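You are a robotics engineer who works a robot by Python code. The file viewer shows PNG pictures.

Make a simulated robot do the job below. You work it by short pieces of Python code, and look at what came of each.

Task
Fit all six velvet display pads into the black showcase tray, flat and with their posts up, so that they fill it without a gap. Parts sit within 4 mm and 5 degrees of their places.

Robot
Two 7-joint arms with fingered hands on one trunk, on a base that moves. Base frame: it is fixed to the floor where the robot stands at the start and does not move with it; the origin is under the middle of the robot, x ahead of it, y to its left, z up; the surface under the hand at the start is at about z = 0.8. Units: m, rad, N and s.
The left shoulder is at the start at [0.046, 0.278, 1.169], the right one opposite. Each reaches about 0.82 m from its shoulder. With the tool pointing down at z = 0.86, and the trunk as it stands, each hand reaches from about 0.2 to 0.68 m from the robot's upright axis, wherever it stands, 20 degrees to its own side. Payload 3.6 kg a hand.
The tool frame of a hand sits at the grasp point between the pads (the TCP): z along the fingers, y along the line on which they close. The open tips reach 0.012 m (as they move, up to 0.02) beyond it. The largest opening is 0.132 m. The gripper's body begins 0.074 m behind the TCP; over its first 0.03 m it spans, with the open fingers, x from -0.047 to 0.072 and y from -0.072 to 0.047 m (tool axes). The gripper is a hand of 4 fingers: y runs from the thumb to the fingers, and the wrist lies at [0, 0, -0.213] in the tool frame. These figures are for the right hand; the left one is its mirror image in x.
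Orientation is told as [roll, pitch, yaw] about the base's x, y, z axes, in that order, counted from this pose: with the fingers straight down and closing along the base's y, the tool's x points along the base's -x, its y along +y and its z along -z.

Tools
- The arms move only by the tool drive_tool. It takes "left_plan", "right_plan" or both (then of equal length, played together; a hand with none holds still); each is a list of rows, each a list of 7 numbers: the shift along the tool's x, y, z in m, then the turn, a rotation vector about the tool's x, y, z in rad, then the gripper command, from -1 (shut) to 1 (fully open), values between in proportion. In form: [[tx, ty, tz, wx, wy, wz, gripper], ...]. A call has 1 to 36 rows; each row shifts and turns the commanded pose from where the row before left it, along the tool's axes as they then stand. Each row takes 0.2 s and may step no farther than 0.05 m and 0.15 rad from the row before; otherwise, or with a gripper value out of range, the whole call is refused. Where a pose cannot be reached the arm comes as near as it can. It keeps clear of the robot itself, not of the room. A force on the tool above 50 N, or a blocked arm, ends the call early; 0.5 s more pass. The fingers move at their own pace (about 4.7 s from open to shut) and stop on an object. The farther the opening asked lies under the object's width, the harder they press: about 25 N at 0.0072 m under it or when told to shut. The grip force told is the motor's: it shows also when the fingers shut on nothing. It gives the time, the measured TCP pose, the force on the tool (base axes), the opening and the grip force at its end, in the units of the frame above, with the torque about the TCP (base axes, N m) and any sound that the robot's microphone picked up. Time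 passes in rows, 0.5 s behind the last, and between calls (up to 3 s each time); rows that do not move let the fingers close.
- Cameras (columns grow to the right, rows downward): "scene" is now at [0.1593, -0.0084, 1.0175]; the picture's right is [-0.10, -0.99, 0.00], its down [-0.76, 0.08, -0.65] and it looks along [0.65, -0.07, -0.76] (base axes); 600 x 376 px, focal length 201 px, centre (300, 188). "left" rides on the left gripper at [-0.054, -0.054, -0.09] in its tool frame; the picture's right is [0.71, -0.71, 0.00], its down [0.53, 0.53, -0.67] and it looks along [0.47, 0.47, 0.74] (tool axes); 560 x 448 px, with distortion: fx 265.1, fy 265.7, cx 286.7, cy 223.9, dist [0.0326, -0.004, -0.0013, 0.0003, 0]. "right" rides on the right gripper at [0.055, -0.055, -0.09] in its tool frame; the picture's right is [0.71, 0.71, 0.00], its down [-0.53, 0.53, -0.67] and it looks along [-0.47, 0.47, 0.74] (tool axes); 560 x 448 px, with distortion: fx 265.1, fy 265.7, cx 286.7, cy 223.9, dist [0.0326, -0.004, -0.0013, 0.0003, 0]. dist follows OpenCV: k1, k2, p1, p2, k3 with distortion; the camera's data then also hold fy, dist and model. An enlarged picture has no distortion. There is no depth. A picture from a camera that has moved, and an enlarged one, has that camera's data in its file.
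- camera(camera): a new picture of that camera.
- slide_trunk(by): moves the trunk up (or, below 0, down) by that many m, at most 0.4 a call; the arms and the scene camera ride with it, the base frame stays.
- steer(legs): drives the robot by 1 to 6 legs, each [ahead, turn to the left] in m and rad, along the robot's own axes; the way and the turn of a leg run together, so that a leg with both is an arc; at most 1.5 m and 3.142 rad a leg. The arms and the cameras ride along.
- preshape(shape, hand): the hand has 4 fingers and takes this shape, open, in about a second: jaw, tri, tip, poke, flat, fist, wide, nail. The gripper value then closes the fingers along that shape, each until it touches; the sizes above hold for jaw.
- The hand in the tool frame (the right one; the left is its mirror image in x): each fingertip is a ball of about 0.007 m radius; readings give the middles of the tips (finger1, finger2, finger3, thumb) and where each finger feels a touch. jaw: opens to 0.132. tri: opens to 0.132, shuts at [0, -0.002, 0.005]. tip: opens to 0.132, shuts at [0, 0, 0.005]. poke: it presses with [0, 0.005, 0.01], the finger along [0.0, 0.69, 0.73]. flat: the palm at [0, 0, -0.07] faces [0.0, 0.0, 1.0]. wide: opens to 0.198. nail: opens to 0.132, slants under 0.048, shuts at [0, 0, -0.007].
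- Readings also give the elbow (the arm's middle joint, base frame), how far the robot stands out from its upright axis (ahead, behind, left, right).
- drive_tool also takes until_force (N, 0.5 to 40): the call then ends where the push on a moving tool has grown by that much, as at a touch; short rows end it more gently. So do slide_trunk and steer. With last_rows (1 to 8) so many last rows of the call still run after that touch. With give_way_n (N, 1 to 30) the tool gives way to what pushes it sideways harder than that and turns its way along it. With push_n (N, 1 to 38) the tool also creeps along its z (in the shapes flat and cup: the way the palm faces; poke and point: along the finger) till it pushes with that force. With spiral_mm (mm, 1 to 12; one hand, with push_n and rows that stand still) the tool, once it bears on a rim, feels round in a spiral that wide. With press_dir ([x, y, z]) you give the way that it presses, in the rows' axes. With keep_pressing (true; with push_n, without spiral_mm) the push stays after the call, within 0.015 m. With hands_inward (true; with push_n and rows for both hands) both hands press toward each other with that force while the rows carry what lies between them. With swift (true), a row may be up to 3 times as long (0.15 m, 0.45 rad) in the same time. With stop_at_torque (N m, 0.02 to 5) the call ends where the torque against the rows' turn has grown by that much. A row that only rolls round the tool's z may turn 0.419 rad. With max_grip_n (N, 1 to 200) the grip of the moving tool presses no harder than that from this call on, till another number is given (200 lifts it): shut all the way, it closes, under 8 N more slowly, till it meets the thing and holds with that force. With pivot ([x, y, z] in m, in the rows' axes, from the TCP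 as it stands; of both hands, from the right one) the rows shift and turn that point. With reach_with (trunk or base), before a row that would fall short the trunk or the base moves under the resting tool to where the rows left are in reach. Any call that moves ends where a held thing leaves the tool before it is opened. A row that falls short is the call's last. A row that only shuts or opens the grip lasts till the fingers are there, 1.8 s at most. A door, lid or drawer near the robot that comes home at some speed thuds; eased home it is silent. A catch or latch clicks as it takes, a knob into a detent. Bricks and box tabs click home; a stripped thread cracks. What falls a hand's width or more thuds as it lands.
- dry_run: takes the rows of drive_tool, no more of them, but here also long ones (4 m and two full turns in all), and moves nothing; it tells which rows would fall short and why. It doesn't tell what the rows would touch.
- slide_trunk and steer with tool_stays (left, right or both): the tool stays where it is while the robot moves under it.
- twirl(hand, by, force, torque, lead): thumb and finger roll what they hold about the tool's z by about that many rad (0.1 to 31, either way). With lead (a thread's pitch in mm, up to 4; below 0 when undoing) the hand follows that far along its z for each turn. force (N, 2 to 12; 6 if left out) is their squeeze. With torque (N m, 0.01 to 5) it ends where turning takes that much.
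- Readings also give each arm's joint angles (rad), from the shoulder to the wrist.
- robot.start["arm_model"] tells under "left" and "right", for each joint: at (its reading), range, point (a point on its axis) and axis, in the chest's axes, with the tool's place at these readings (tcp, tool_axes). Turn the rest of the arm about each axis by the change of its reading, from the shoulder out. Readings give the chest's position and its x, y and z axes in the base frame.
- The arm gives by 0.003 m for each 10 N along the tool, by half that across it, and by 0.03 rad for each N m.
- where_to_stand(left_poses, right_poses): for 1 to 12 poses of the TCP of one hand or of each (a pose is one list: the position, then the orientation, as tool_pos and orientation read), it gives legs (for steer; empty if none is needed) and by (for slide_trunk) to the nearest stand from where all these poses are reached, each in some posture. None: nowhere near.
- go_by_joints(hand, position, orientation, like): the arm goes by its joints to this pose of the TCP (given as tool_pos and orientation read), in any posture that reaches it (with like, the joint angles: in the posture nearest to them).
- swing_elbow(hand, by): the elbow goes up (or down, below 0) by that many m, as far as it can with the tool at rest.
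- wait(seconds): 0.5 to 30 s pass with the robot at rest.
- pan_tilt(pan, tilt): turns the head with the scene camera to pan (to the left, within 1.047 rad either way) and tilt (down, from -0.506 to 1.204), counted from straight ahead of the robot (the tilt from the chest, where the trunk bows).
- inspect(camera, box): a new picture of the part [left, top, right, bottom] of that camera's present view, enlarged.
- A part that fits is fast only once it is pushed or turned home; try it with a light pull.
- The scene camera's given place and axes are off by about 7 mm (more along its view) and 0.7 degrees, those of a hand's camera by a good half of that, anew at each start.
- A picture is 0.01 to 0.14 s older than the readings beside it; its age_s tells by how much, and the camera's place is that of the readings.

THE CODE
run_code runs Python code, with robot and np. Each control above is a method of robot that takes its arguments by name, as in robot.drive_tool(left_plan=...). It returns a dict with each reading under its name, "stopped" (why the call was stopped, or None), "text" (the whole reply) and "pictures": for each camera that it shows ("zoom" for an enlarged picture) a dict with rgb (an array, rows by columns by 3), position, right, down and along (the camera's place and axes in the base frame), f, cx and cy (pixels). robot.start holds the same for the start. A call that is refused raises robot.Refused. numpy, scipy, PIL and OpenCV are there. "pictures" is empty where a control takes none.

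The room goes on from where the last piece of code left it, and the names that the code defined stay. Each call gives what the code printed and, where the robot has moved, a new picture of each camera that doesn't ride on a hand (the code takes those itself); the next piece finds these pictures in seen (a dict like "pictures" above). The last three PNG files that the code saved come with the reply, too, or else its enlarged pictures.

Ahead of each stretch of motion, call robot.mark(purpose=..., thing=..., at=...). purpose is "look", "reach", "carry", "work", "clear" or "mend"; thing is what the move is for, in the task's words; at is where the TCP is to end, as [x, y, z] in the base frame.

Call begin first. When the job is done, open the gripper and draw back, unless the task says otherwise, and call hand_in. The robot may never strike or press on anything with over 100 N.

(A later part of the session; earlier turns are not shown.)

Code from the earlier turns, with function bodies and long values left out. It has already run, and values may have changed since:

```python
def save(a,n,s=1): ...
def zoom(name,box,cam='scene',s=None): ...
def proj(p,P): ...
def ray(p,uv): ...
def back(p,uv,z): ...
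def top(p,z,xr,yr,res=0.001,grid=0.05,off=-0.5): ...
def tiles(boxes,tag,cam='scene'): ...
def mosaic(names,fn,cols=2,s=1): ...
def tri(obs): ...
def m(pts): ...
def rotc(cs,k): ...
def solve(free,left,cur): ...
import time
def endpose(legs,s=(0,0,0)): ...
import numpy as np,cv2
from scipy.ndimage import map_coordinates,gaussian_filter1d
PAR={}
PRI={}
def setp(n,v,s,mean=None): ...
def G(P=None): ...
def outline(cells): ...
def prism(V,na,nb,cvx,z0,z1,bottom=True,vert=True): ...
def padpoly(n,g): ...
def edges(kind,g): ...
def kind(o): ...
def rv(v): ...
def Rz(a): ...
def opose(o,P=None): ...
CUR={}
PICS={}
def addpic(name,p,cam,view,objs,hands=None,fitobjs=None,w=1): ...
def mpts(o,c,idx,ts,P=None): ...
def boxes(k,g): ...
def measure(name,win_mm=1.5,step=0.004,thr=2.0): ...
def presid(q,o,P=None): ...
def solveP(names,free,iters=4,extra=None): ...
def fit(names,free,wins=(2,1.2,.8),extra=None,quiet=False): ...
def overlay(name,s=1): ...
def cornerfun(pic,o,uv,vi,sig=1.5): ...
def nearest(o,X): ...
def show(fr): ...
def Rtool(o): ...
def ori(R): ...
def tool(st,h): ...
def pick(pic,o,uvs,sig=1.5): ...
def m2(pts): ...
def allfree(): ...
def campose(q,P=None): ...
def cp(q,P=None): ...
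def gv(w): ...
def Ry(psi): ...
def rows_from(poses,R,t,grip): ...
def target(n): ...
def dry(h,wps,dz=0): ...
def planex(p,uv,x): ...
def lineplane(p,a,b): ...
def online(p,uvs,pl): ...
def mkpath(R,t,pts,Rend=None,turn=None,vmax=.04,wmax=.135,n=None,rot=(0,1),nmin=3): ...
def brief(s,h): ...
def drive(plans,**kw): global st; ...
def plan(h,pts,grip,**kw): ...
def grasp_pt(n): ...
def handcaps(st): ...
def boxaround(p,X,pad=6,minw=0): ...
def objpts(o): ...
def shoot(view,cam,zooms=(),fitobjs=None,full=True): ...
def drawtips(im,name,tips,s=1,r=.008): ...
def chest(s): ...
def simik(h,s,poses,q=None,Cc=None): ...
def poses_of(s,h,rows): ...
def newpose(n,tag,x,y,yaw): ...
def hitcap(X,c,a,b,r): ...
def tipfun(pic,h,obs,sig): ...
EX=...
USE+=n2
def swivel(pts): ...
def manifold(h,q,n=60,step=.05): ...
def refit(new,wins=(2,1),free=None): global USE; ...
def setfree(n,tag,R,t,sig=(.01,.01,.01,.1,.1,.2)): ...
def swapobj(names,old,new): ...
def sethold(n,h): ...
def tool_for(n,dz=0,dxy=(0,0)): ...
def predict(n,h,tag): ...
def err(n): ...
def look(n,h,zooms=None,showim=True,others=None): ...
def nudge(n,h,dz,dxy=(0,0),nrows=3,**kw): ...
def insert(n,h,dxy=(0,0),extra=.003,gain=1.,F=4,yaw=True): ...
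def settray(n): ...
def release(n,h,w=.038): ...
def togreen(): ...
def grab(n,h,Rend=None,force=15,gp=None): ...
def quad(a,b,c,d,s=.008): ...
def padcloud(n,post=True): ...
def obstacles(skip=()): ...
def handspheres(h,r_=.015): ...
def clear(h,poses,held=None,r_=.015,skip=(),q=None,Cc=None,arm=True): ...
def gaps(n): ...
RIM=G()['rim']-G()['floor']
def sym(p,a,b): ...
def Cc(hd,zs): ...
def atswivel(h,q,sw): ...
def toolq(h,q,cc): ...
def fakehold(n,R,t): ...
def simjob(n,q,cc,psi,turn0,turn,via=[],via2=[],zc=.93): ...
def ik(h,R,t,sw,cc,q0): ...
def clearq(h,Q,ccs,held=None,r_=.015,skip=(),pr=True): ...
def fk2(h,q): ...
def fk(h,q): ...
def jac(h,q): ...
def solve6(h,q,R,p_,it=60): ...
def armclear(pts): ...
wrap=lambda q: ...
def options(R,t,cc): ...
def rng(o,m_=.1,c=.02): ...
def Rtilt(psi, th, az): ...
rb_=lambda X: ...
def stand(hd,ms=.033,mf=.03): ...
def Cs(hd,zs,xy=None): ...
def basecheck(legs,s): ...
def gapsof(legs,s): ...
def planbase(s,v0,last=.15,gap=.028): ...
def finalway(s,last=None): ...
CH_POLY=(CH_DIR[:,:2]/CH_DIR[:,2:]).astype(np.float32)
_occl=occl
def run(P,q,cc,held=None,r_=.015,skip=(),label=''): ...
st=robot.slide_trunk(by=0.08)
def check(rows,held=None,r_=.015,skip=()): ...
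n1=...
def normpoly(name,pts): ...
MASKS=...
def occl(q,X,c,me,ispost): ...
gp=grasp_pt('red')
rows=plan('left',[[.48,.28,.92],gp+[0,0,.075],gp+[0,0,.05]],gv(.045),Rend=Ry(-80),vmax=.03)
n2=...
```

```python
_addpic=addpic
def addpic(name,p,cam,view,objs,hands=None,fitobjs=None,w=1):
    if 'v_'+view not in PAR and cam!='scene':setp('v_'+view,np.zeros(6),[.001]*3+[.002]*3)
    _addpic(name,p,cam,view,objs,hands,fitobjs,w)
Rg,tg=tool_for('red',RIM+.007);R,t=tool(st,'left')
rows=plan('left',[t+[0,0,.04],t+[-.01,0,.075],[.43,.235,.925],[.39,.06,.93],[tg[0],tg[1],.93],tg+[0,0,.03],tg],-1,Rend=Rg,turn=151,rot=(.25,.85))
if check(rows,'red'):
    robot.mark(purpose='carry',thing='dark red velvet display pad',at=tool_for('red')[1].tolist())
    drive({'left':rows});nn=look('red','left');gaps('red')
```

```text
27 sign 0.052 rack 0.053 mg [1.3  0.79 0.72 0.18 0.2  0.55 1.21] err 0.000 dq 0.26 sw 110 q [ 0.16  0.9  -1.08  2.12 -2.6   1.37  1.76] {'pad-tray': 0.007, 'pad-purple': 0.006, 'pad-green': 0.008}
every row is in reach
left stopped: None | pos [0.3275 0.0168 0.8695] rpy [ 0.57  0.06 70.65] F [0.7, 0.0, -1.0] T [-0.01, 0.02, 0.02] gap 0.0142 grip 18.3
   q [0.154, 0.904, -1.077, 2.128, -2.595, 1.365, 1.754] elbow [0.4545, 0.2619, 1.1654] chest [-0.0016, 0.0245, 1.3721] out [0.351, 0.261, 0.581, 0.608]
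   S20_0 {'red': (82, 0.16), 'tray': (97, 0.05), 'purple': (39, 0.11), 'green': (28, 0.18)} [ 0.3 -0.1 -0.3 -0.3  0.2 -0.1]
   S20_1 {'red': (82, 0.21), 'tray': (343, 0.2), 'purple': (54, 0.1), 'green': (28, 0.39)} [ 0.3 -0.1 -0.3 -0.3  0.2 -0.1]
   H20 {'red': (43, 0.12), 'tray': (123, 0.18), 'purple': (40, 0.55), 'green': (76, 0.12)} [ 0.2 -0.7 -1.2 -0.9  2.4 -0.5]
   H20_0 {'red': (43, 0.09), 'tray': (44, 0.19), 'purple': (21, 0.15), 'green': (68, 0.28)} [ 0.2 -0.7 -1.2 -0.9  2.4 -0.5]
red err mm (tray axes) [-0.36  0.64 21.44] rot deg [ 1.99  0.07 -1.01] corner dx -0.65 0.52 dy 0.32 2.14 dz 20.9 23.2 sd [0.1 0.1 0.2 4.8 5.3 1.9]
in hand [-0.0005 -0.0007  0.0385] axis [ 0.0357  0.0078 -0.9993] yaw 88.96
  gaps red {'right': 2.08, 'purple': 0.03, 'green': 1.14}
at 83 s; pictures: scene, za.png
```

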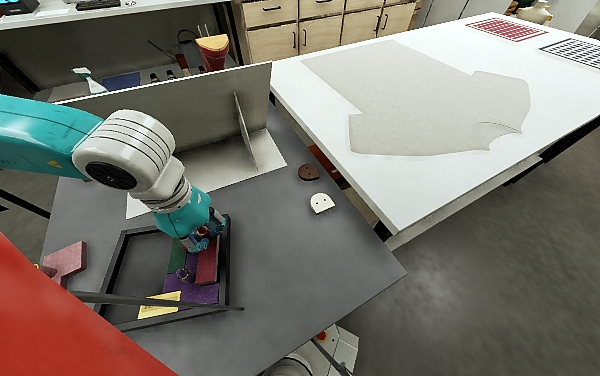

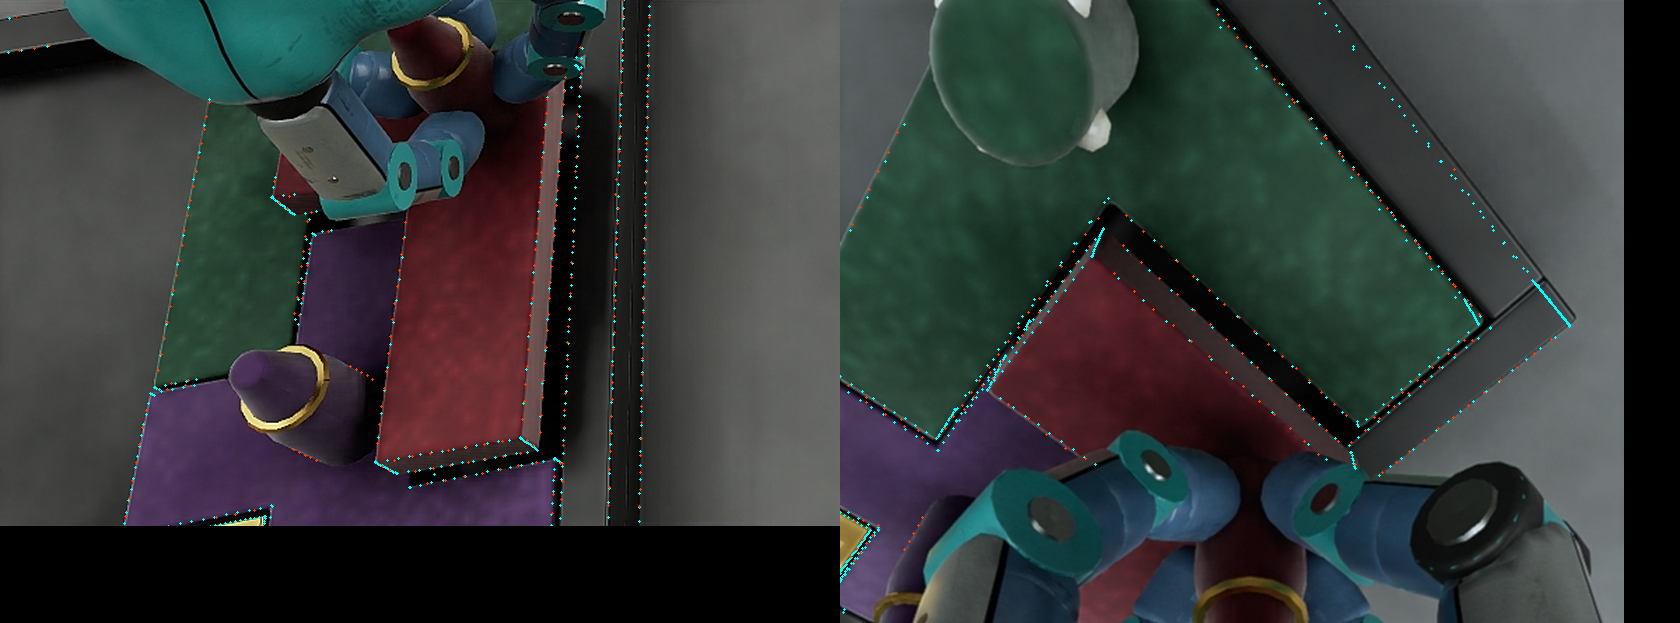

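```python
def measure(name,win_mm=1.5,step=0.004,thr=2.0):
    q=PICS[name];p=cp(q);c=p['position'];H,W=q['F'].shape[:2];q['meas']={}
    for o in q['fit']:
        g=G();E=edges(kind(o),g);R,t=opose(o);cl=R.T@(c-t);idx=[];ts=[];wt=[]
        for i,e in enumerate(E):
            if '@T' in o and e[8]<.5: continue
            L=np.linalg.norm(e[3:6]-e[:3]);n=max(1,int((L-.004)/step))
            for s in (0.002+(np.arange(n)+.5)/n*(L-.004))/L:
                d=cl-(e[:3]+s*(e[3:6]-e[:3]));d/=np.linalg.norm(d);a,b=d@e[6:9],d@e[9:12]
                if max(a,b)>0 and not(0<min(a,b)<0.08) and not(e[8]<-.5 and b<.08):idx.append(i);ts.append(s);wt.append(e[12])
        if kind(o)!='tray' and np.hypot(*cl[:2])>0.35*abs(cl[2]):
            for s in np.arange(.004,.027 if kind(o) in('green','blue') else .019,.003):
                for i in(-1,-2):idx.append(i);ts.append(s);wt.append(.6)
        idx=np.array(idx);ts=np.array(ts);wt=np.array(wt)
        X=mpts(o,c,idx,ts);uv=proj(p,X);tg=proj(p,mpts(o,c,idx,ts+1e-3))-uv
        istop=(idx>=0)&(E[idx,8]>.5);Xin=X-(E[idx,9:12]@R.T)*(win_mm+1.2)/1000;uin=proj(p,Xin)
        ok=~occl(q,X,c,o,idx<0)&(uv[:,0]>6)&(uv[:,0]<W-6)&(uv[:,1]>6)&(uv[:,1]<H-6)&~(istop&occl(q,Xin,c,o,idx<0))
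        res=[]
        samp=lambda pts:cv2.remap(q['F'],pts[...,0].astype(np.float32),pts[...,1].astype(np.float32),cv2.INTER_LINEAR,borderMode=cv2.BORDER_REPLICATE).mean(1)
        for j in np.where(ok)[0]:
            T=tg[j]/np.linalg.norm(tg[j]);N=np.array([-T[1],T[0]]);ppm=p['f']/((X[j]-c)@p['along'])/1000
            if istop[j] and N@(uv[j]-uin[j])<0:N=-N
            w=max(2.,win_mm*ppm);s=np.arange(-w-4,w+4.01,.5);tt=np.linspace(-1,1,7)*max(1.5,1.2*ppm)
            pr=samp(uv[j]-.5+s[:,None,None]*N+tt[None,:,None]*T);sg=max(.7,.16*ppm)
            if istop[j]:
                c0=samp((uin[j]-.5+tt[:,None]*T)[None])[0];D=np.linalg.norm(pr-c0,axis=1)
                gr=gaussian_filter1d(D,2*sg,order=1)*2*sg
            else: gr=np.linalg.norm(gaussian_filter1d(pr,2*sg,axis=0,order=1),axis=1)*2*sg
            sc=gr*np.exp(-.5*(s/w)**2);pk=np.r_[False,(gr[1:-1]>=gr[:-2])&(gr[1:-1]>gr[2:]),False]&(np.abs(s)<=w)&(gr>thr)
            if not pk.any():continue
            k=np.argmax(sc*pk);ds=.5*(gr[k-1]-gr[k+1])/(gr[k-1]-2*gr[k]+gr[k+1])*.5
            res.append([idx[j],ts[j],*(uv[j]+(s[k]+ds)*N),*N,q['w']*wt[j]*min(1,gr[k]/6)/np.hypot(.5,.3*ppm),ppm])
        if res:q['meas'][o]=np.array(res)
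for n in('purple','green'):
    k=CUR[n];PRI[k][0][2:5]=[G()['floor'],0,0];PRI[k][1][2:5]=[.0003,1e-5,1e-5]
for k in PAR:
    if k.startswith(('v_L','v_R','v_H')):PRI[k]=(np.zeros(6),np.array([.001]*3+[.002]*3))
USE+=nn;t0=time.time()
fit(USE,allfree(),wins=(2,1.2),extra=EX,quiet=True);print(time.time()-t0);show(['geom','m_left','m_scene','tray@0','v_H20'])
for n in('purple','green','red'):err(n)
gaps('red');gaps('green');sethold('red','left')
mosaic([overlay(nn[0],1.6),overlay(nn[3],1.6)],'za.png')
```

```text
15.3475501537323
geom [0.0341 0.0009 0.0134 0.0099 0.0857 0.1028 0.0111 0.0258 0.0256 0.0006 0.7981 0.0002 0.0113 0.0091] +- [0.  0.  0.1 0.  0.1 0.1 0.  0.1 0.1 0.  1.5 0.1 0.  0. ]
m_left [-0.0004 -0.0017 -0.0045  0.0062  0.0003  0.0033 -0.0021  0.0014 -0.0034] +- [0.5 1.1 1.3 1.9 1.2 1.1 1.8 0.9 1.6]
m_scene [ 0.007   0.0043 -0.0093  0.0138 -0.0017  0.0021  0.0012  0.0024 -0.0071] +- [0.4 1.  1.3 1.3 0.9 0.9 1.3 0.4 1.3]
tray@0 [ 0.3208  0.1076  0.     -0.     -0.     -0.3013] +- [0.3 0.3 0.  0.  0.  1. ]
v_H20 [-0.0001  0.0001  0.0005  0.001  -0.0007  0.0014] +- [0.5 0.6 0.6 1.6 1.3 1. ]
purple err mm (tray axes) [0.17 0.5  0.95] rot deg [-0.    0.   -0.12] corner dx 0.07 0.27 dy 0.4 0.61 dz 1.0 1.0 sd [0.  0.1 0.1 0.  0.  0.7]
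green err mm (tray axes) [-0.44 -0.07  0.92] rot deg [-0.    0.    0.16] corner dx -0.48 -0.2 dy -0.31 -0.02 dz 0.9 0.9 sd [0.1 0.1 0.1 0.  0.  0.8]
red err mm (tray axes) [-0.91  0.24 22.58] rot deg [ 1.5   0.26 -0.98] corner dx -1.19 -0.05 dy -0.06 1.68 dz 22.1 24.0 sd [0.3 0.3 0.3 5.3 5.3 2.1]
  gaps red {'right': 1.5, 'purple': 0.51, 'green': 1.05}
  gaps green {'far': 1.62, 'right': 1.42, 'purple': 0.97}
in hand [ 0.0002 -0.0002  0.0375] axis [ 0.0271  0.0048 -0.9996] yaw 88.88
at 83 s; pictures: za.png
```

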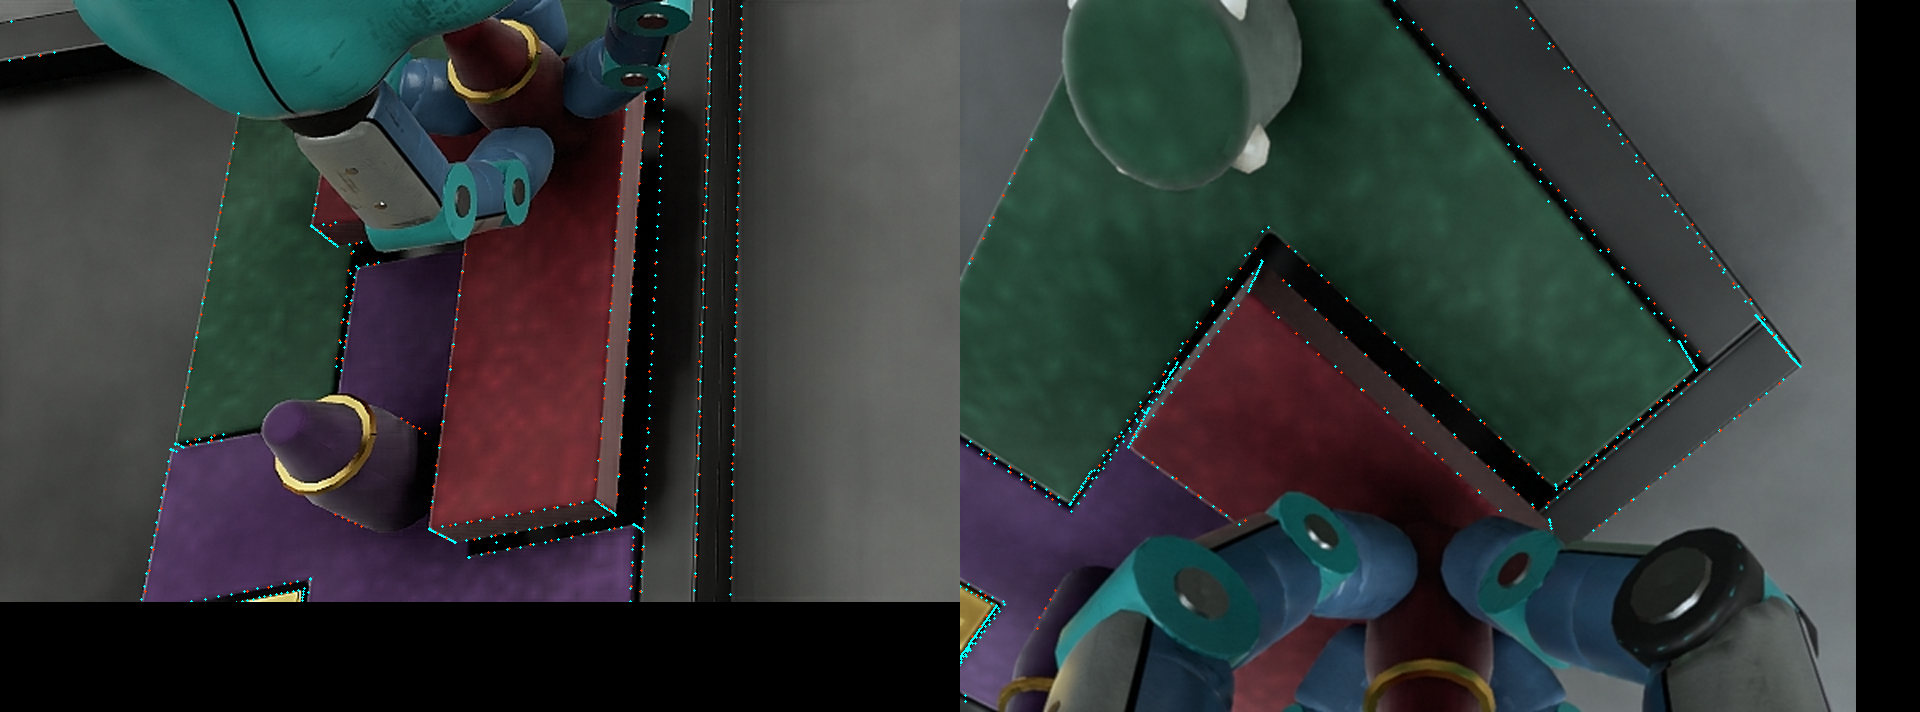

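```python
PAR['geom'][12]=.0122;PRI['geom'][0][12]=.0122;RIM=G()['rim']-G()['floor']
for n in('purple','green'):PRI[CUR[n]][0][2]=.0122
PAR[CUR['red']][3:5]*=.6;sethold('red','left')
nudge('red','left',RIM+.003,(-.0002,.0001));nn=look('red','left');gaps('red')
```

```text
in hand [ 0.0002 -0.0002  0.0375] axis [ 0.0167  0.0069 -0.9998] yaw 88.89
left stopped: None | pos [0.328  0.0167 0.8633] rpy [ 0.34  1.03 71.79] F [-1.2, 0.2, 0.4] T [0.0, 0.0, 0.0] gap 0.0143 grip 18.3
   q [0.134, 0.906, -1.073, 2.119, -2.618, 1.332, 1.765] elbow [0.4531, 0.2655, 1.1663] chest [-0.0016, 0.0246, 1.372] out [0.351, 0.261, 0.582, 0.608]
   S21_0 {'red': (81, 0.07), 'tray': (77, 0.15), 'purple': (34, 0.11), 'green': (26, 0.2)} [ 0.3 -0.1 -0.2 -0.5  0.1  0.5]
   S21_1 {'red': (81, 0.11), 'tray': (322, 0.26), 'purple': (47, 0.14), 'green': (26, 0.37)} [ 0.3 -0.1 -0.2 -0.5  0.1  0.5]
   H21 {'red': (34, 0.15), 'tray': (125, 0.25), 'purple': (28, 0.25), 'green': (59, 0.16)} [-1.7 -0.4 -0.9  0.1 -2.   0.3]
   H21_0 {'red': (33, 0.11), 'tray': (54, 0.12), 'purple': (9, 0.13), 'green': (47, 0.1)} [-1.7 -0.4 -0.9  0.1 -2.   0.3]
red err mm (tray axes) [-0.65  0.43 16.7 ] rot deg [0.38 0.05 0.07] corner dx -0.71 -0.63 dy 0.33 0.46 dz 16.6 17.1 sd [0.1 0.1 0.2 5.2 5.2 1.9]
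in hand [-0.0006  0.0002  0.0363] axis [ 0.0247  0.005  -0.9997] yaw 88.98
  gaps red {'right': 1.86, 'purple': 0.83, 'green': 1.12}
at 84 s; pictures: scene, za.png
```

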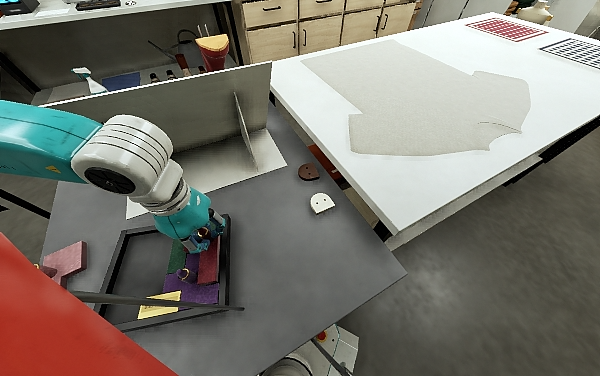

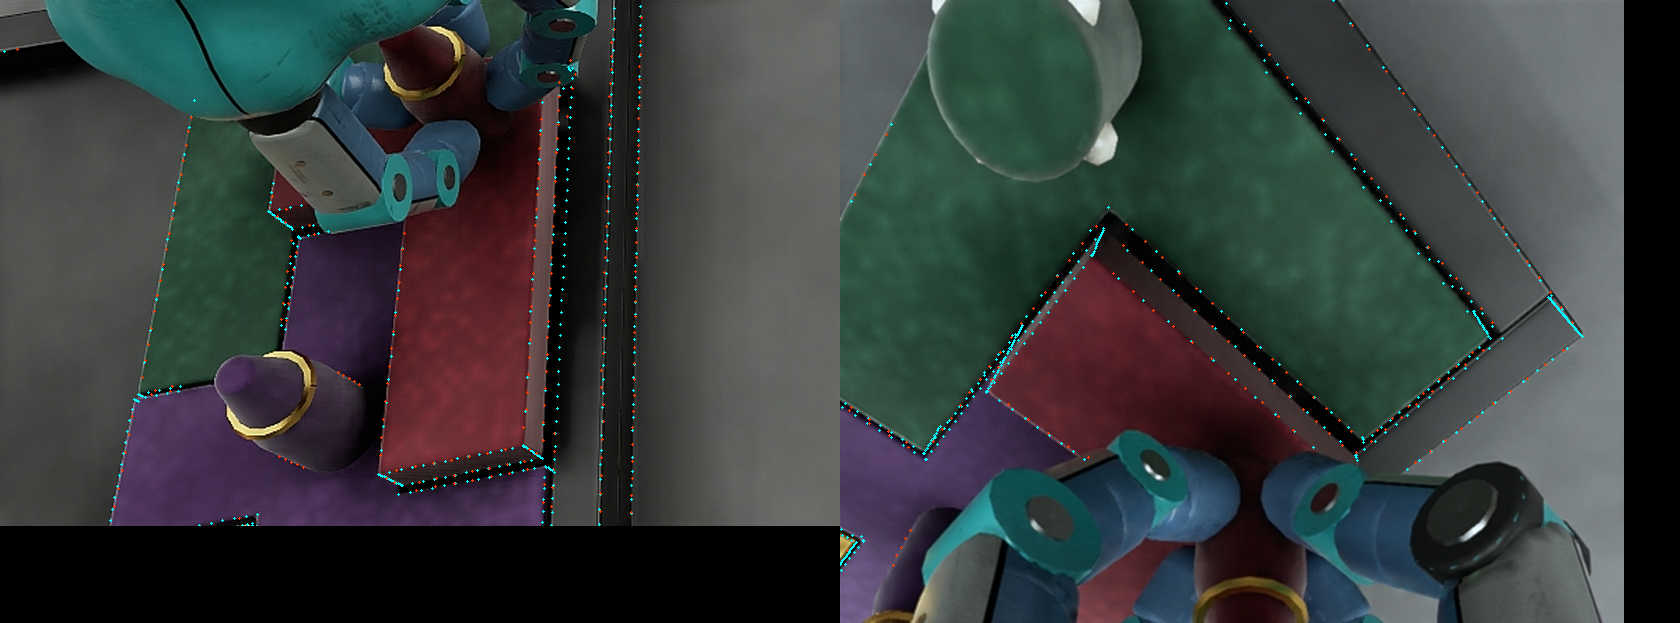

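```python
insert('red','left',(-.0001,.0001),yaw=False);nn=look('red','left');gaps('red')
```

```text
left stopped: stopped in row 7 (left hand): the force on the tool changed by as much as was asked; the commanded pose now lies on the row's line, as far along as the tool got | pos [0.3287 0.0182 0.8461] rpy [ 0.34  1.03 71.79] F [-0.4, 0.8, 1.6] T [0.02, -0.01, 0.0] gap 0.0137 grip 18.1
   q [0.126, 0.881, -1.084, 2.054, -2.635, 1.292, 1.745] elbow [0.4498, 0.2668, 1.1609] chest [-0.0018, 0.0247, 1.372] out [0.35, 0.261, 0.577, 0.608]
   S22_0 {'red': (45, 0.07), 'tray': (88, 0.18), 'purple': (55, 0.14), 'green': (26, 0.17)} [ 0.3 -0.2 -0.1 -0.9  0.2  0.7]
   S22_1 {'red': (45, 0.1), 'tray': (314, 0.27), 'purple': (61, 0.11), 'green': (26, 0.26)} [ 0.3 -0.2 -0.1 -0.9  0.2  0.7]
   H22 {'red': (21, 0.07), 'tray': (106, 0.2), 'purple': (32, 0.23), 'green': (54, 0.23)} [-0.3  0.3  0.8 -1.4 -0.1  2. ]
   H22_0 {'red': (21, 0.06), 'tray': (47, 0.13), 'purple': (10, 0.13), 'green': (38, 0.13)} [-0.3  0.3  0.8 -1.4 -0.1  2. ]
red err mm (tray axes) [-1.07  1.39 -1.14] rot deg [1.01 1.16 0.27] corner dx -1.31 -0.98 dy 0.97 1.47 dz -1.7 0.9 sd [0.2 0.1 0.3 6.  7.2 2. ]
in hand [0.0001 0.0009 0.037 ] axis [ 0.0352 -0.0146 -0.9993] yaw 88.75
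  gaps red {'right': 2.51, 'purple': 0.25, 'green': 0.16}
at 86 s; pictures: scene, za.png
```

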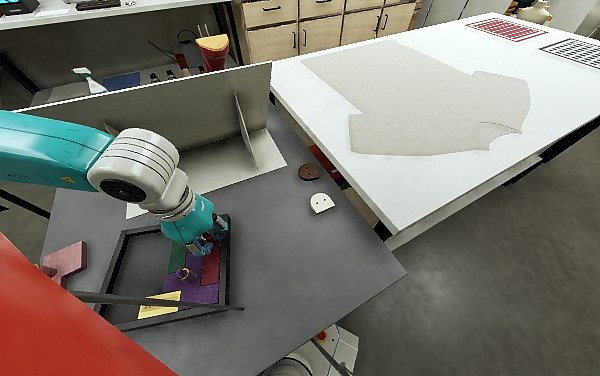

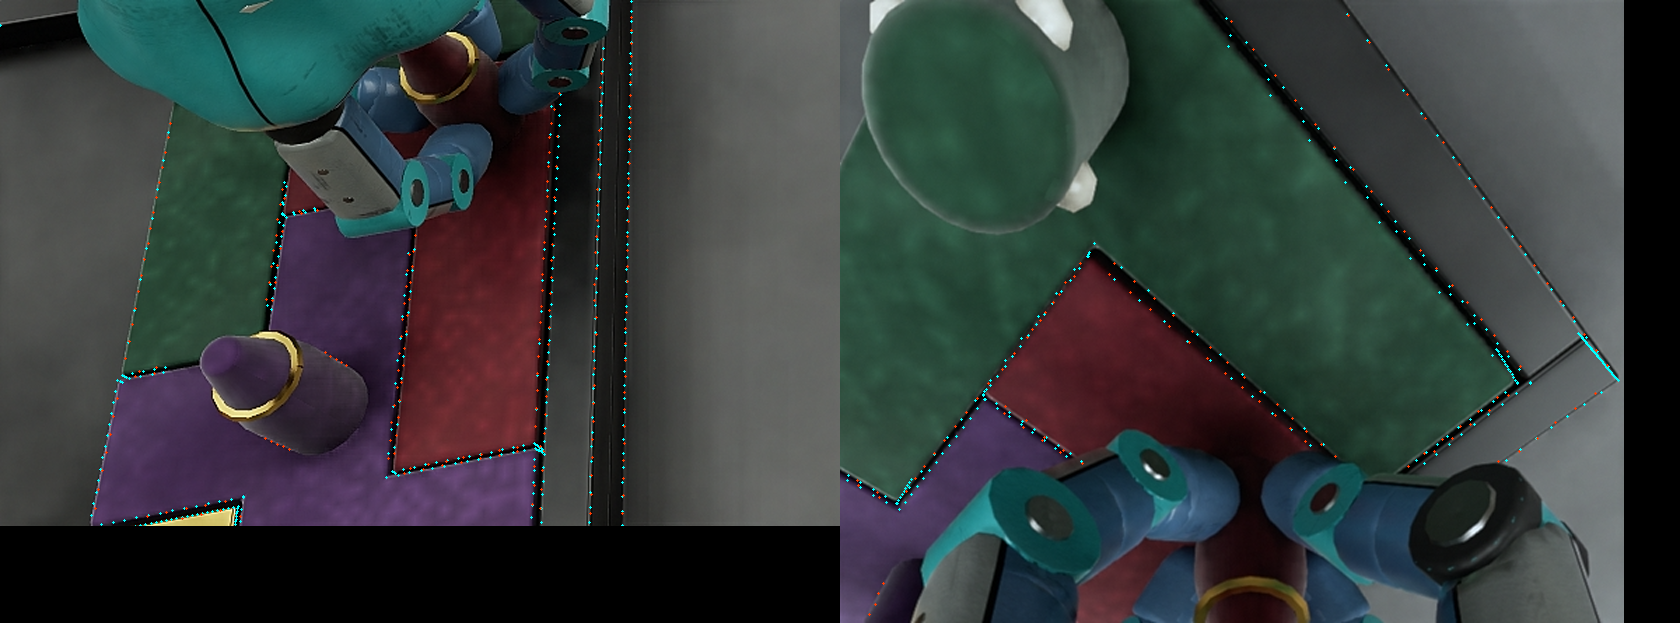

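```python
q0=np.array(st['left_joint angles']);cc=chest(st);R,t=tool(st,'left');gp=grasp_pt('pink')
for psi in(70,10,-60,-100):
  for nm,via in dict(direct=[[.39,.08,.92],[.42,.25,.92]],wide=[[.39,.06,.92],[.44,.2,.92],[.48,.29,.915]],inner=[[.25,.1,.91],[.3,.27,.91]]).items():
    print('==',psi,nm)
    q=run(mkpath(R,t,[t+[0,0,.04],t+[0,0,.07]]+via+[gp+[0,0,.07],gp+[0,0,.045]],Rend=Ry(psi),turn=psi-72,rot=(.1,.85)),q0,cc,r_=.028,skip=['red'],label='reach')
    q=run([(Ry(psi),gp+[0,0,.025]),(Ry(psi),gp)],q,cc,skip=['pink'],label='down')
```

```text
== 70 direct
reach 13 sign 0.077 rack 0.001 mg [0.61 0.87 1.49 0.19 0.   0.6  1.18] err 0.002 dq 0.13 sw 10 q [-0.53  1.61 -0.96  2.03 -2.86  0.41  1.78] {'hand-tray': 0.021, 'hand-pink': 0.016, 'hand-purple': 0.024, 'hand-green': 0.021}
down 2 sign 0.114 rack -0.002 mg [0.67 1.03 1.53 0.55 0.02 1.6  1.27] err 0.000 dq 0.09 sw 12 q [-0.44  1.46 -1.03  1.88 -2.82  0.4   1.69] {}
== 70 wide
reach 14 sign 0.052 rack -0.001 mg [0.58 0.82 1.49 0.23 0.01 0.6  1.22] err 0.000 dq 0.24 sw 10 q [-0.55  1.6  -0.93  2.03 -2.85  0.41  1.76] {'hand-sign': 0.027, 'hand-tray': 0.021, 'hand-pink': 0.017, 'hand-purple': 0.024, 'hand-green': 0.021}
down 2 sign 0.114 rack -0.004 mg [0.65 1.03 1.56 0.55 0.03 1.6  1.29] err 0.000 dq 0.09 sw 13 q [-0.45  1.46 -1.01  1.88 -2.81  0.41  1.66] {}
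== 70 inner
reach 14 sign 0.077 rack -0.020 mg [0.41 0.96 1.39 0.04 0.   0.54 1.08] err 0.036 dq 0.16 sw 13 q [-0.64  1.57 -0.82  2.03 -2.78  0.42  1.66] {'hand-tray': 0.022, 'hand-pink': 0.017, 'hand-purple': 0.023, 'hand-green': 0.021}
down 2 sign 0.114 rack -0.012 mg [0.57 1.06 1.66 0.55 0.11 1.58 1.39] err 0.000 dq 0.09 sw 16 q [-0.53  1.43 -0.91  1.88 -2.74  0.42  1.56] {}
== 10 direct
reach 15 sign 0.077 rack 0.008 mg [0.71 0.85 1.31 0.19 0.   0.6  1.23] err 0.009 dq 0.13 sw 7 q [-0.45  1.62 -1.06  2.04 -2.86  0.4   0.82] {'hand-tray': 0.021, 'hand-pink': 0.013, 'hand-purple': 0.024, 'hand-green': 0.021}
down 2 sign 0.114 rack 0.002 mg [0.72 1.01 1.48 0.54 0.   1.61 2.26] err 0.002 dq 0.09 sw 11 q [-0.39  1.47 -1.09  1.88 -2.86  0.4   0.7 ] {}
== 10 wide
reach 15 sign 0.052 rack 0.007 mg [0.7  0.8  1.31 0.22 0.   0.61 1.22] err 0.008 dq 0.26 sw 8 q [-0.46  1.62 -1.05  2.04 -2.86  0.4   0.81] {'hand-sign': 0.003, 'hand-tray': 0.022, 'hand-pink': 0.014, 'hand-purple': 0.024, 'hand-green': 0.021}
down 2 sign 0.114 rack 0.001 mg [0.71 1.01 1.48 0.54 0.   1.61 2.26] err 0.002 dq 0.09 sw 11 q [-0.4   1.47 -1.08  1.88 -2.86  0.4   0.69] {}
== 10 inner
reach 16 sign 0.077 rack -0.003 mg [0.53 0.92 1.22 0.03 0.   0.56 1.22] err 0.044 dq 0.15 sw 11 q [-0.56  1.6  -0.92  2.03 -2.84  0.41  0.7 ] {'hand-tray': 0.021, 'hand-pink': 0.017, 'hand-purple': 0.024, 'hand-green': 0.021}
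down 2 sign 0.114 rack -0.005 mg [0.64 1.03 1.57 0.55 0.04 1.6  2.35] err 0.000 dq 0.09 sw 13 q [-0.46  1.45 -1.    1.88 -2.8   0.41  0.6 ] {}
== -60 direct
reach 23 sign 0.077 rack 0.014 mg [0.8  0.83 1.03 0.19 0.   0.6  1.22] err 0.016 dq 0.17 sw 5 q [-0.36  1.64 -1.17  2.04 -2.86  0.4  -0.32] {'hand-tray': 0.021, 'hand-pink': 0.008, 'hand-purple': 0.024, 'hand-green': 0.021}
down 2 sign 0.114 rack 0.004 mg [0.77 1.   1.44 0.54 0.   1.61 2.51] err 0.005 dq 0.10 sw 10 q [-0.37  1.48 -1.12  1.88 -2.86  0.39 -0.49] {}
== -60 wide
reach 23 sign 0.051 rack 0.013 mg [0.78 0.8  1.03 0.22 0.   0.6  1.22] err 0.014 dq 0.20 sw 6 q [-0.38  1.63 -1.15  2.04 -2.86  0.4  -0.34] {'hand-tray': 0.022, 'hand-pink': 0.009, 'hand-purple': 0.024, 'hand-green': 0.021}
down 2 sign 0.114 rack 0.004 mg [0.76 1.01 1.45 0.54 0.   1.61 2.5 ] err 0.005 dq 0.09 sw 10 q [-0.37  1.48 -1.11  1.88 -2.86  0.39 -0.5 ] {}
== -60 inner
reach 23 sign 0.077 rack -0.002 mg [0.54 0.92 1.03 0.03 0.   0.57 1.22] err 0.050 dq 0.16 sw 10 q [-0.55  1.6  -0.93  2.03 -2.85  0.41 -0.51] {'hand-tray': 0.022, 'hand-pink': 0.017, 'hand-purple': 0.023, 'hand-green': 0.021}
down 2 sign 0.114 rack -0.005 mg [0.64 1.03 1.56 0.55 0.04 1.6  2.39] err 0.000 dq 0.09 sw 13 q [-0.46  1.46 -1.    1.88 -2.8   0.41 -0.61] {}
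== -100 direct
reach 28 sign 0.077 rack 0.017 mg [0.84 0.83 0.89 0.19 0.   0.6  1.22] err 0.019 dq 0.20 sw 4 q [-0.31  1.64 -1.23  2.04 -2.86  0.4  -0.98] {'hand-tray': 0.022, 'hand-pink': 0.009, 'hand-purple': 0.024, 'hand-green': 0.021}
down 2 sign 0.114 rack 0.006 mg [0.79 1.   1.41 0.54 0.   1.61 1.83] err 0.007 dq 0.11 sw 9 q [-0.36  1.48 -1.14  1.88 -2.86  0.39 -1.17] {}
== -100 wide
reach 28 sign 0.052 rack 0.016 mg [0.82 0.8  0.88 0.22 0.   0.6  1.22] err 0.018 dq 0.23 sw 5 q [-0.33  1.64 -1.21  2.04 -2.86  0.4  -1.  ] {'hand-tray': 0.022, 'hand-pink': 0.009, 'hand-purple': 0.024, 'hand-green': 0.021}
down 2 sign 0.114 rack 0.005 mg [0.78 1.   1.43 0.54 0.   1.61 1.82] err 0.006 dq 0.10 sw 9 q [-0.36  1.48 -1.13  1.88 -2.86  0.39 -1.18] {}
== -100 inner
reach 28 sign 0.077 rack -0.005 mg [0.51 0.93 0.93 0.03 0.   0.58 1.22] err 0.052 dq 0.17 sw 11 q [-0.57  1.6  -0.91  2.03 -2.84  0.41 -1.23] {'hand-tray': 0.022, 'hand-pink': 0.017, 'hand-purple': 0.021, 'hand-green': 0.021}
down 2 sign 0.114 rack -0.006 mg [0.63 1.03 1.58 0.55 0.05 1.6  1.68] err 0.000 dq 0.09 sw 14 q [-0.47  1.45 -0.99  1.88 -2.79  0.41 -1.32] {}
at 86 s; pictures: none, as the robot has not moved
```

```python
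def joint_route(qa,qb,cc,held=None,r_=.026,label='joint'):
    Q=np.linspace(qa,qb,25);res=clearq('left',Q,cc,held,r_,pr=False);ac=np.array([armclear(fk('left',q)[2]@cc[0].T+cc[1]) for q in Q])
    P=[toolq('left',q,cc) for q in Q];X=np.array([p[1] for p in P])
    print(label,'sign %.3f rack %.3f'%tuple(ac.min(0)),'tilt %.0f'%max(np.degrees(np.arccos(-p[0][2,2])) for p in P),'min',X.min(0).round(3),'max',X.max(0).round(3),'mid',X[12].round(3),'q',qb.round(2),{k:v[0] for k,v in res.items() if v[0]<.05 and k[:3]!='arm'})
CURsave=dict(CUR)
for start in([t[0],t[1],.925],[.39,.17,.925],[.41,.24,.92]):
  for psi,sw in((230,-10),(185,-10)):
    print('==',start,psi,sw)
    qa=run(mkpath(R,t,[t+[0,0,.04],t+[0,0,.075],start],turn=0),q0,cc,r_=.026,skip=['red'],label='up')
    qb,e=ik('left',Ry(psi),gp+[0,0,.075],sw,cc,[0,1.7,-1.6,2.1,0,-.45,np.radians(psi-150)])
    joint_route(qa,qb,cc)
    if start[0]==.41:
        q=run(mkpath(Ry(psi),gp+[0,0,.075],[gp],vmax=.02),qb,cc,skip=['pink'],label='down')
        fakehold('pink',Ry(psi),gp);Rg,tg=tool_for('pink',RIM+.005)
        q=run(mkpath(Ry(psi),gp,[gp+[0,0,.03],gp+[0,0,.055],[tg[0],tg[1],.89],tg],Rend=Rg,turn=-112,rot=(.1,.75)),q,cc,'pink',label='carry')
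        gc=grasp_pt('cream')
        for pc in(-8,82):
            q2=run(mkpath(Rg,tg,[tg+[0,0,.05],[.44,.3,.92],[.6,.32,.91],gc+[0,0,.06],gc+[0,0,.04],gc],Rend=Ry(pc),rot=(.1,.9)),q,cc,r_=.028,skip=['cream','pink'],label='to cream %d'%pc)
            fakehold('cream',Ry(pc),gc);Rc,tc=tool_for('cream',RIM+.005)
            q2=run(mkpath(Ry(pc),gc,[gc+[0,0,.04],[.62,.32,.89],[.42,.32,.89],[tc[0],tc[1],.89],tc],Rend=Rc,turn=80,rot=(.1,.8)),q2,cc,'cream',skip=['pink'],label='carry cream')
```

```text
== [np.float64(0.3287), np.float64(0.0182), 0.925] 230 -10
up 5 sign 0.076 rack 0.129 mg [1.28 1.29 1.49 0.2  0.23 0.54 1.18] err 0.000 dq 0.09 sw 109 q [ 0.17  0.98 -1.01  2.31 -2.53  1.47  1.82] {'hand-tray': 0.018, 'hand-purple': 0.022, 'hand-green': 0.017}
joint sign 0.078 rack 0.062 tilt 51 min [0.205 0.018 0.903] max [0.419 0.321 0.95 ] mid [0.209 0.132 0.95 ] q [ 0.48  1.72 -2.16  2.12 -0.31 -0.4   2.14] {'hand-red': 0.028, 'hand-pink': 0.027, 'hand-purple': 0.018}
== [np.float64(0.3287), np.float64(0.0182), 0.925] 185 -10
up 5 sign 0.076 rack 0.129 mg [1.28 1.29 1.49 0.2  0.23 0.54 1.18] err 0.000 dq 0.09 sw 109 q [ 0.17  0.98 -1.01  2.31 -2.53  1.47  1.82] {'hand-tray': 0.018, 'hand-purple': 0.022, 'hand-green': 0.017}
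joint sign 0.078 rack 0.062 tilt 51 min [0.205 0.018 0.903] max [0.419 0.321 0.95 ] mid [0.209 0.132 0.95 ] q [ 0.48  1.72 -2.16  2.12 -0.31 -0.4   1.36] {'hand-red': 0.028, 'hand-pink': 0.029, 'hand-purple': 0.018}
== [0.39, 0.17, 0.925] 230 -10
up 8 sign 0.077 rack 0.030 mg [0.96 1.05 1.49 0.14 0.24 0.6  1.2 ] err 0.000 dq 0.14 sw 49 q [-0.19  1.51 -0.96  2.36 -2.58  0.9   1.74] {'hand-tray': 0.021, 'hand-purple': 0.024, 'hand-green': 0.021}
joint sign 0.086 rack 0.030 tilt 37 min [0.278 0.17  0.909] max [0.419 0.321 0.942] mid [0.283 0.187 0.942] q [ 0.48  1.72 -2.16  2.12 -0.31 -0.4   2.14] {'hand-pink': 0.029}
== [0.39, 0.17, 0.925] 185 -10
up 8 sign 0.077 rack 0.030 mg [0.96 1.05 1.49 0.14 0.24 0.6  1.2 ] err 0.000 dq 0.14 sw 49 q [-0.19  1.51 -0.96  2.36 -2.58  0.9   1.74] {'hand-tray': 0.021, 'hand-purple': 0.024, 'hand-green': 0.021}
joint sign 0.086 rack 0.030 tilt 37 min [0.278 0.17  0.909] max [0.419 0.321 0.942] mid [0.283 0.187 0.942] q [ 0.48  1.72 -2.16  2.12 -0.31 -0.4   1.36] {'hand-pink': 0.03}
== [0.41, 0.24, 0.92] 230 -10
up 10 sign 0.077 rack 0.022 mg [0.8  0.9  1.49 0.14 0.17 0.6  1.21] err 0.000 dq 0.15 sw 24 q [-0.35  1.67 -0.97  2.27 -2.69  0.61  1.78] {'hand-tray': 0.021, 'hand-purple': 0.024, 'hand-green': 0.021}
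joint sign 0.089 rack 0.022 tilt 29 min [0.318 0.224 0.909] max [0.419 0.321 0.932] mid [0.322 0.225 0.931] q [ 0.48  1.72 -2.16  2.12 -0.31 -0.4   2.14] {'hand-pink': 0.031}
down 6 sign 0.107 rack 0.064 mg [1.5  0.87 0.42 0.41 2.48 1.59 0.69] err 0.000 dq 0.06 sw -15 q [ 0.35  1.47 -2.06  1.88 -0.38 -0.41  2.31] {}
carry 19 sign 0.058 rack 0.074 mg [1.52 0.96 0.   0.32 2.49 1.35 0.71] err 0.015 dq 0.15 sw 8 q [ 1.09  1.1  -2.53  2.13  0.1  -0.65  0.45] {'hand-tray': 0.029, 'pad-tray': 0.005, 'pad-green': 0.005}
to cream -8 23 sign 0.064 rack 0.087 mg [1.68 0.87 0.   0.24 2.38 1.32 1.21] err 0.025 dq 0.22 sw 15 q [ 0.53  1.17 -1.87  0.6  -0.35  0.68 -1.79] {}
carry cream 18 sign 0.075 rack 0.076 mg [1.66 0.9  0.26 0.23 2.41 1.16 1.24] err 0.000 dq 0.23 sw 8 q [ 0.57  1.3  -2.07  2.24  0.06 -0.85 -0.69] {'hand-tray': 0.028, 'pad-tray': 0.005}
to cream 82 16 sign 0.064 rack 0.087 mg [1.76 0.87 0.   0.24 2.64 1.34 2.57] err 0.022 dq 0.23 sw 2 q [ 0.61  1.14 -2.15  0.59 -0.04  0.67 -0.33] {}
carry cream 18 sign 0.075 rack 0.054 mg [1.37 0.87 0.2  0.23 2.7  1.14 2.35] err 0.000 dq 0.23 sw 21 q [ 0.3   1.36 -1.74  2.24  0.16 -0.87  0.66] {'hand-tray': 0.028, 'pad-tray': 0.005}
== [0.41, 0.24, 0.92] 185 -10
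up 10 sign 0.077 rack 0.022 mg [0.8  0.9  1.49 0.14 0.17 0.6  1.21] err 0.000 dq 0.15 sw 24 q [-0.35  1.67 -0.97  2.27 -2.69  0.61  1.78] {'hand-tray': 0.021, 'hand-purple': 0.024, 'hand-green': 0.021}
joint sign 0.089 rack 0.022 tilt 29 min [0.318 0.224 0.909] max [0.419 0.321 0.932] mid [0.322 0.225 0.931] q [ 0.48  1.72 -2.16  2.12 -0.31 -0.4   1.36] {'hand-pink': 0.031}
down 6 sign 0.107 rack 0.064 mg [1.5  0.87 0.42 0.41 2.48 1.59 1.48] err 0.000 dq 0.06 sw -15 q [ 0.35  1.47 -2.06  1.88 -0.38 -0.41  1.52] {}
carry 19 sign 0.058 rack 0.074 mg [1.52 0.96 0.   0.32 2.49 1.35 1.5 ] err 0.015 dq 0.15 sw 8 q [ 1.09  1.1  -2.53  2.13  0.1  -0.65 -0.34] {'hand-tray': 0.028, 'pad-tray': 0.005, 'hand-green': 0.02, 'pad-green': 0.005}
to cream -8 18 sign 0.064 rack 0.087 mg [1.72 0.87 0.   0.24 2.5  1.33 1.16] err 0.024 dq 0.23 sw 9 q [ 0.57  1.16 -2.    0.6  -0.22  0.68 -1.84] {'hand-green': 0.022}
carry cream 18 sign 0.075 rack 0.065 mg [1.53 0.88 0.25 0.23 2.55 1.15 1.18] err 0.000 dq 0.23 sw 14 q [ 0.45  1.33 -1.92  2.24  0.11 -0.86 -0.8 ] {'hand-tray': 0.028, 'pad-tray': 0.005}
to cream 82 16 sign 0.064 rack 0.087 mg [1.8  0.86 0.   0.24 2.7  1.33 2.41] err 0.020 dq 0.23 sw -7 q [ 0.66  1.11 -2.34  0.59  0.16  0.67 -0.41] {'hand-green': 0.022}
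carry cream 18 sign 0.075 rack 0.043 mg [1.2  0.86 0.1  0.23 2.54 1.12 2.45] err 0.000 dq 0.23 sw 28 q [ 0.14  1.36 -1.55  2.24  0.21 -0.89  0.53] {'hand-tray': 0.028, 'pad-tray': 0.005}
at 86 s; pictures: none, as the robot has not moved
```

```python
release('red','left');k=settray('red');PRI[k][1][3:5]=1e-5;R,t=tool(st,'left')
rows=plan('left',[t+[0,0,.04],t+[0,0,.08],[.40,.14,.93]],gv(.045),turn=0)
if check(rows,r_=.028,skip=['red']):
    robot.mark(purpose='reach',thing='pink velvet display pad',at=gp.tolist())
    drive({'left':rows})
    cc=chest(st);psi=205;ph=gp+[0,0,.07]
    qb,e=ik('left',Ry(psi),ph,-4,cc,[0,1.7,-1.6,2.1,0,-.45,1.5]);joint_route(np.array(st['left_joint angles']),qb,cc,r_=.03)
```

```text
left stopped: None | pos [0.3289 0.0179 0.8457] rpy [ 0.34  1.03 71.79] F [-0.3, 0.4, 0.3] T [-0.02, 0.02, 0.03] gap 0.0371 grip 0.0
   q [0.126, 0.881, -1.084, 2.053, -2.635, 1.29, 1.744] elbow [0.4483, 0.2663, 1.1611] chest [-0.0016, 0.0246, 1.372] out [0.351, 0.261, 0.577, 0.608]
 8 sign 0.076 rack 0.041 mg [1.05 1.1  1.49 0.15 0.24 0.58 1.2 ] err 0.000 dq 0.13 sw 60 q [-0.11  1.47 -0.93  2.35 -2.49  0.98  1.7 ] {'hand-tray': 0.02, 'hand-purple': 0.023, 'hand-green': 0.019}
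every row is in reach
left stopped: None | pos [0.4011 0.1395 0.9308] rpy [ 0.34  1.15 71.73] F [0.5, -0.3, 0.0] T [0.01, -0.01, -0.01] gap 0.0444 grip 0.0
   q [-0.119, 1.475, -0.916, 2.353, -2.484, 0.979, 1.695] elbow [0.4853, 0.361, 1.3161] chest [-0.0026, 0.0234, 1.3717] out [0.35, 0.261, 0.661, 0.608]
code59:5: RuntimeWarning: invalid value encountered in arccos
  print(label,'sign %.3f rack %.3f'%tuple(ac.min(0)),'tilt %.0f'%max(np.degrees(np.arccos(-p[0][2,2])) for p in P),'min',X.min(0).round(3),'max',X.max(0).round(3),'mid',X[12].round(3),'q',qb.round(2),{k:v[0] for k,v in res.items() if v[0]<.05 and k[:3]!='arm'})
joint sign 0.076 rack 0.041 tilt 39 min [0.285 0.14  0.904] max [0.419 0.321 0.949] mid [0.29  0.16  0.948] q [ 0.09  1.74 -1.7   2.12 -0.13 -0.38  1.5 ] {'hand-sign': 0.041, 'hand-pink': 0.027}
at 90 s; pictures: scene
```

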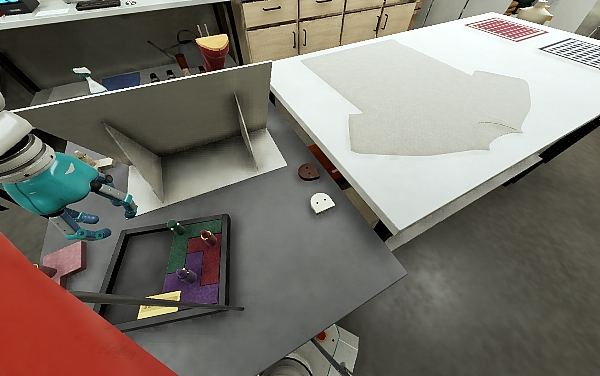

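```python
n1=shoot('M','scene',['tray',(160,205,240,310)],fitobjs=[o for o in CUR.values() if '@T' in o or 'tray' in o],full=False)
n2=shoot('L8','left',[(130,0,430,240)],fitobjs=[o for o in CUR.values() if '@T' in o or 'tray' in o])
refit(n1+n2)
for n in('purple','green','red'):err(n)
s_=robot.go_by_joints(hand='left',position=ph.tolist(),orientation=ori(Ry(psi)).tolist(),like=qb.tolist());st=dict(st);st.update(s_);brief(st,'left')
n2=shoot('L9','left',[(130,0,430,240)],fitobjs=['pink@0','tray@0']);mosaic([overlay(n,1.4) for n in n2],'za.png')
```

```text
M_0 {'tray@0': (403, 0.27), 'red@T13': (77, 0.09), 'purple@T3': (69, 0.1), 'green@T8': (86, 0.23)} [ 0.0002 -0.0004 -0.0001 -0.001  -0.0001  0.0001]
M_1 {'tray@0': (246, 0.23), 'red@T13': (77, 0.09), 'purple@T3': (69, 0.11), 'green@T8': (86, 0.22)} [ 0.0002 -0.0004 -0.0001 -0.001  -0.0001  0.0001]
L8 {'tray@0': (188, 0.33), 'red@T13': (16, 0.36), 'purple@T3': (42, 0.35), 'green@T8': (36, 0.07)} [ 0.0006  0.0008  0.0002 -0.0014 -0.0019 -0.0018]
L8_0 {'tray@0': (155, 0.25), 'red@T13': (7, 0.1), 'purple@T3': (17, 0.02), 'green@T8': (36, 0.04)} [ 0.0006  0.0008  0.0002 -0.0014 -0.0019 -0.0018]
purple err mm (tray axes) [0.11 0.37 0.42] rot deg [-0.    0.   -0.11] corner dx 0.01 0.21 dy 0.27 0.47 dz 0.4 0.4 sd [0.  0.1 0.1 0.  0.  0.6]
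green err mm (tray axes) [-0.49 -0.06  0.17] rot deg [-0.   -0.    0.19] corner dx -0.54 -0.2 dy -0.35 -0.01 dz 0.2 0.2 sd [0.1 0.  0.1 0.  0.  0.7]
red err mm (tray axes) [-0.67  0.93  0.21] rot deg [0.   0.   0.17] corner dx -0.83 -0.62 dy 0.68 0.98 dz 0.2 0.2 sd [0.1 0.1 0.1 0.  0.  1.5]
left stopped: None | pos [0.4198 0.32   0.9058] rpy [  -0.06   -0.23 -154.81] F [-0.3, 0.2, 0.1] T [0.01, 0.0, -0.03] gap 0.0444 grip 0.0
   q [0.099, 1.737, -1.717, 2.119, -0.133, -0.38, 1.506] elbow [0.4921, 0.3565, 1.3969] chest [-0.0023, 0.0233, 1.3733] out [0.35, 0.261, 0.656, 0.608]
at 93 s; pictures: scene, za.png
```

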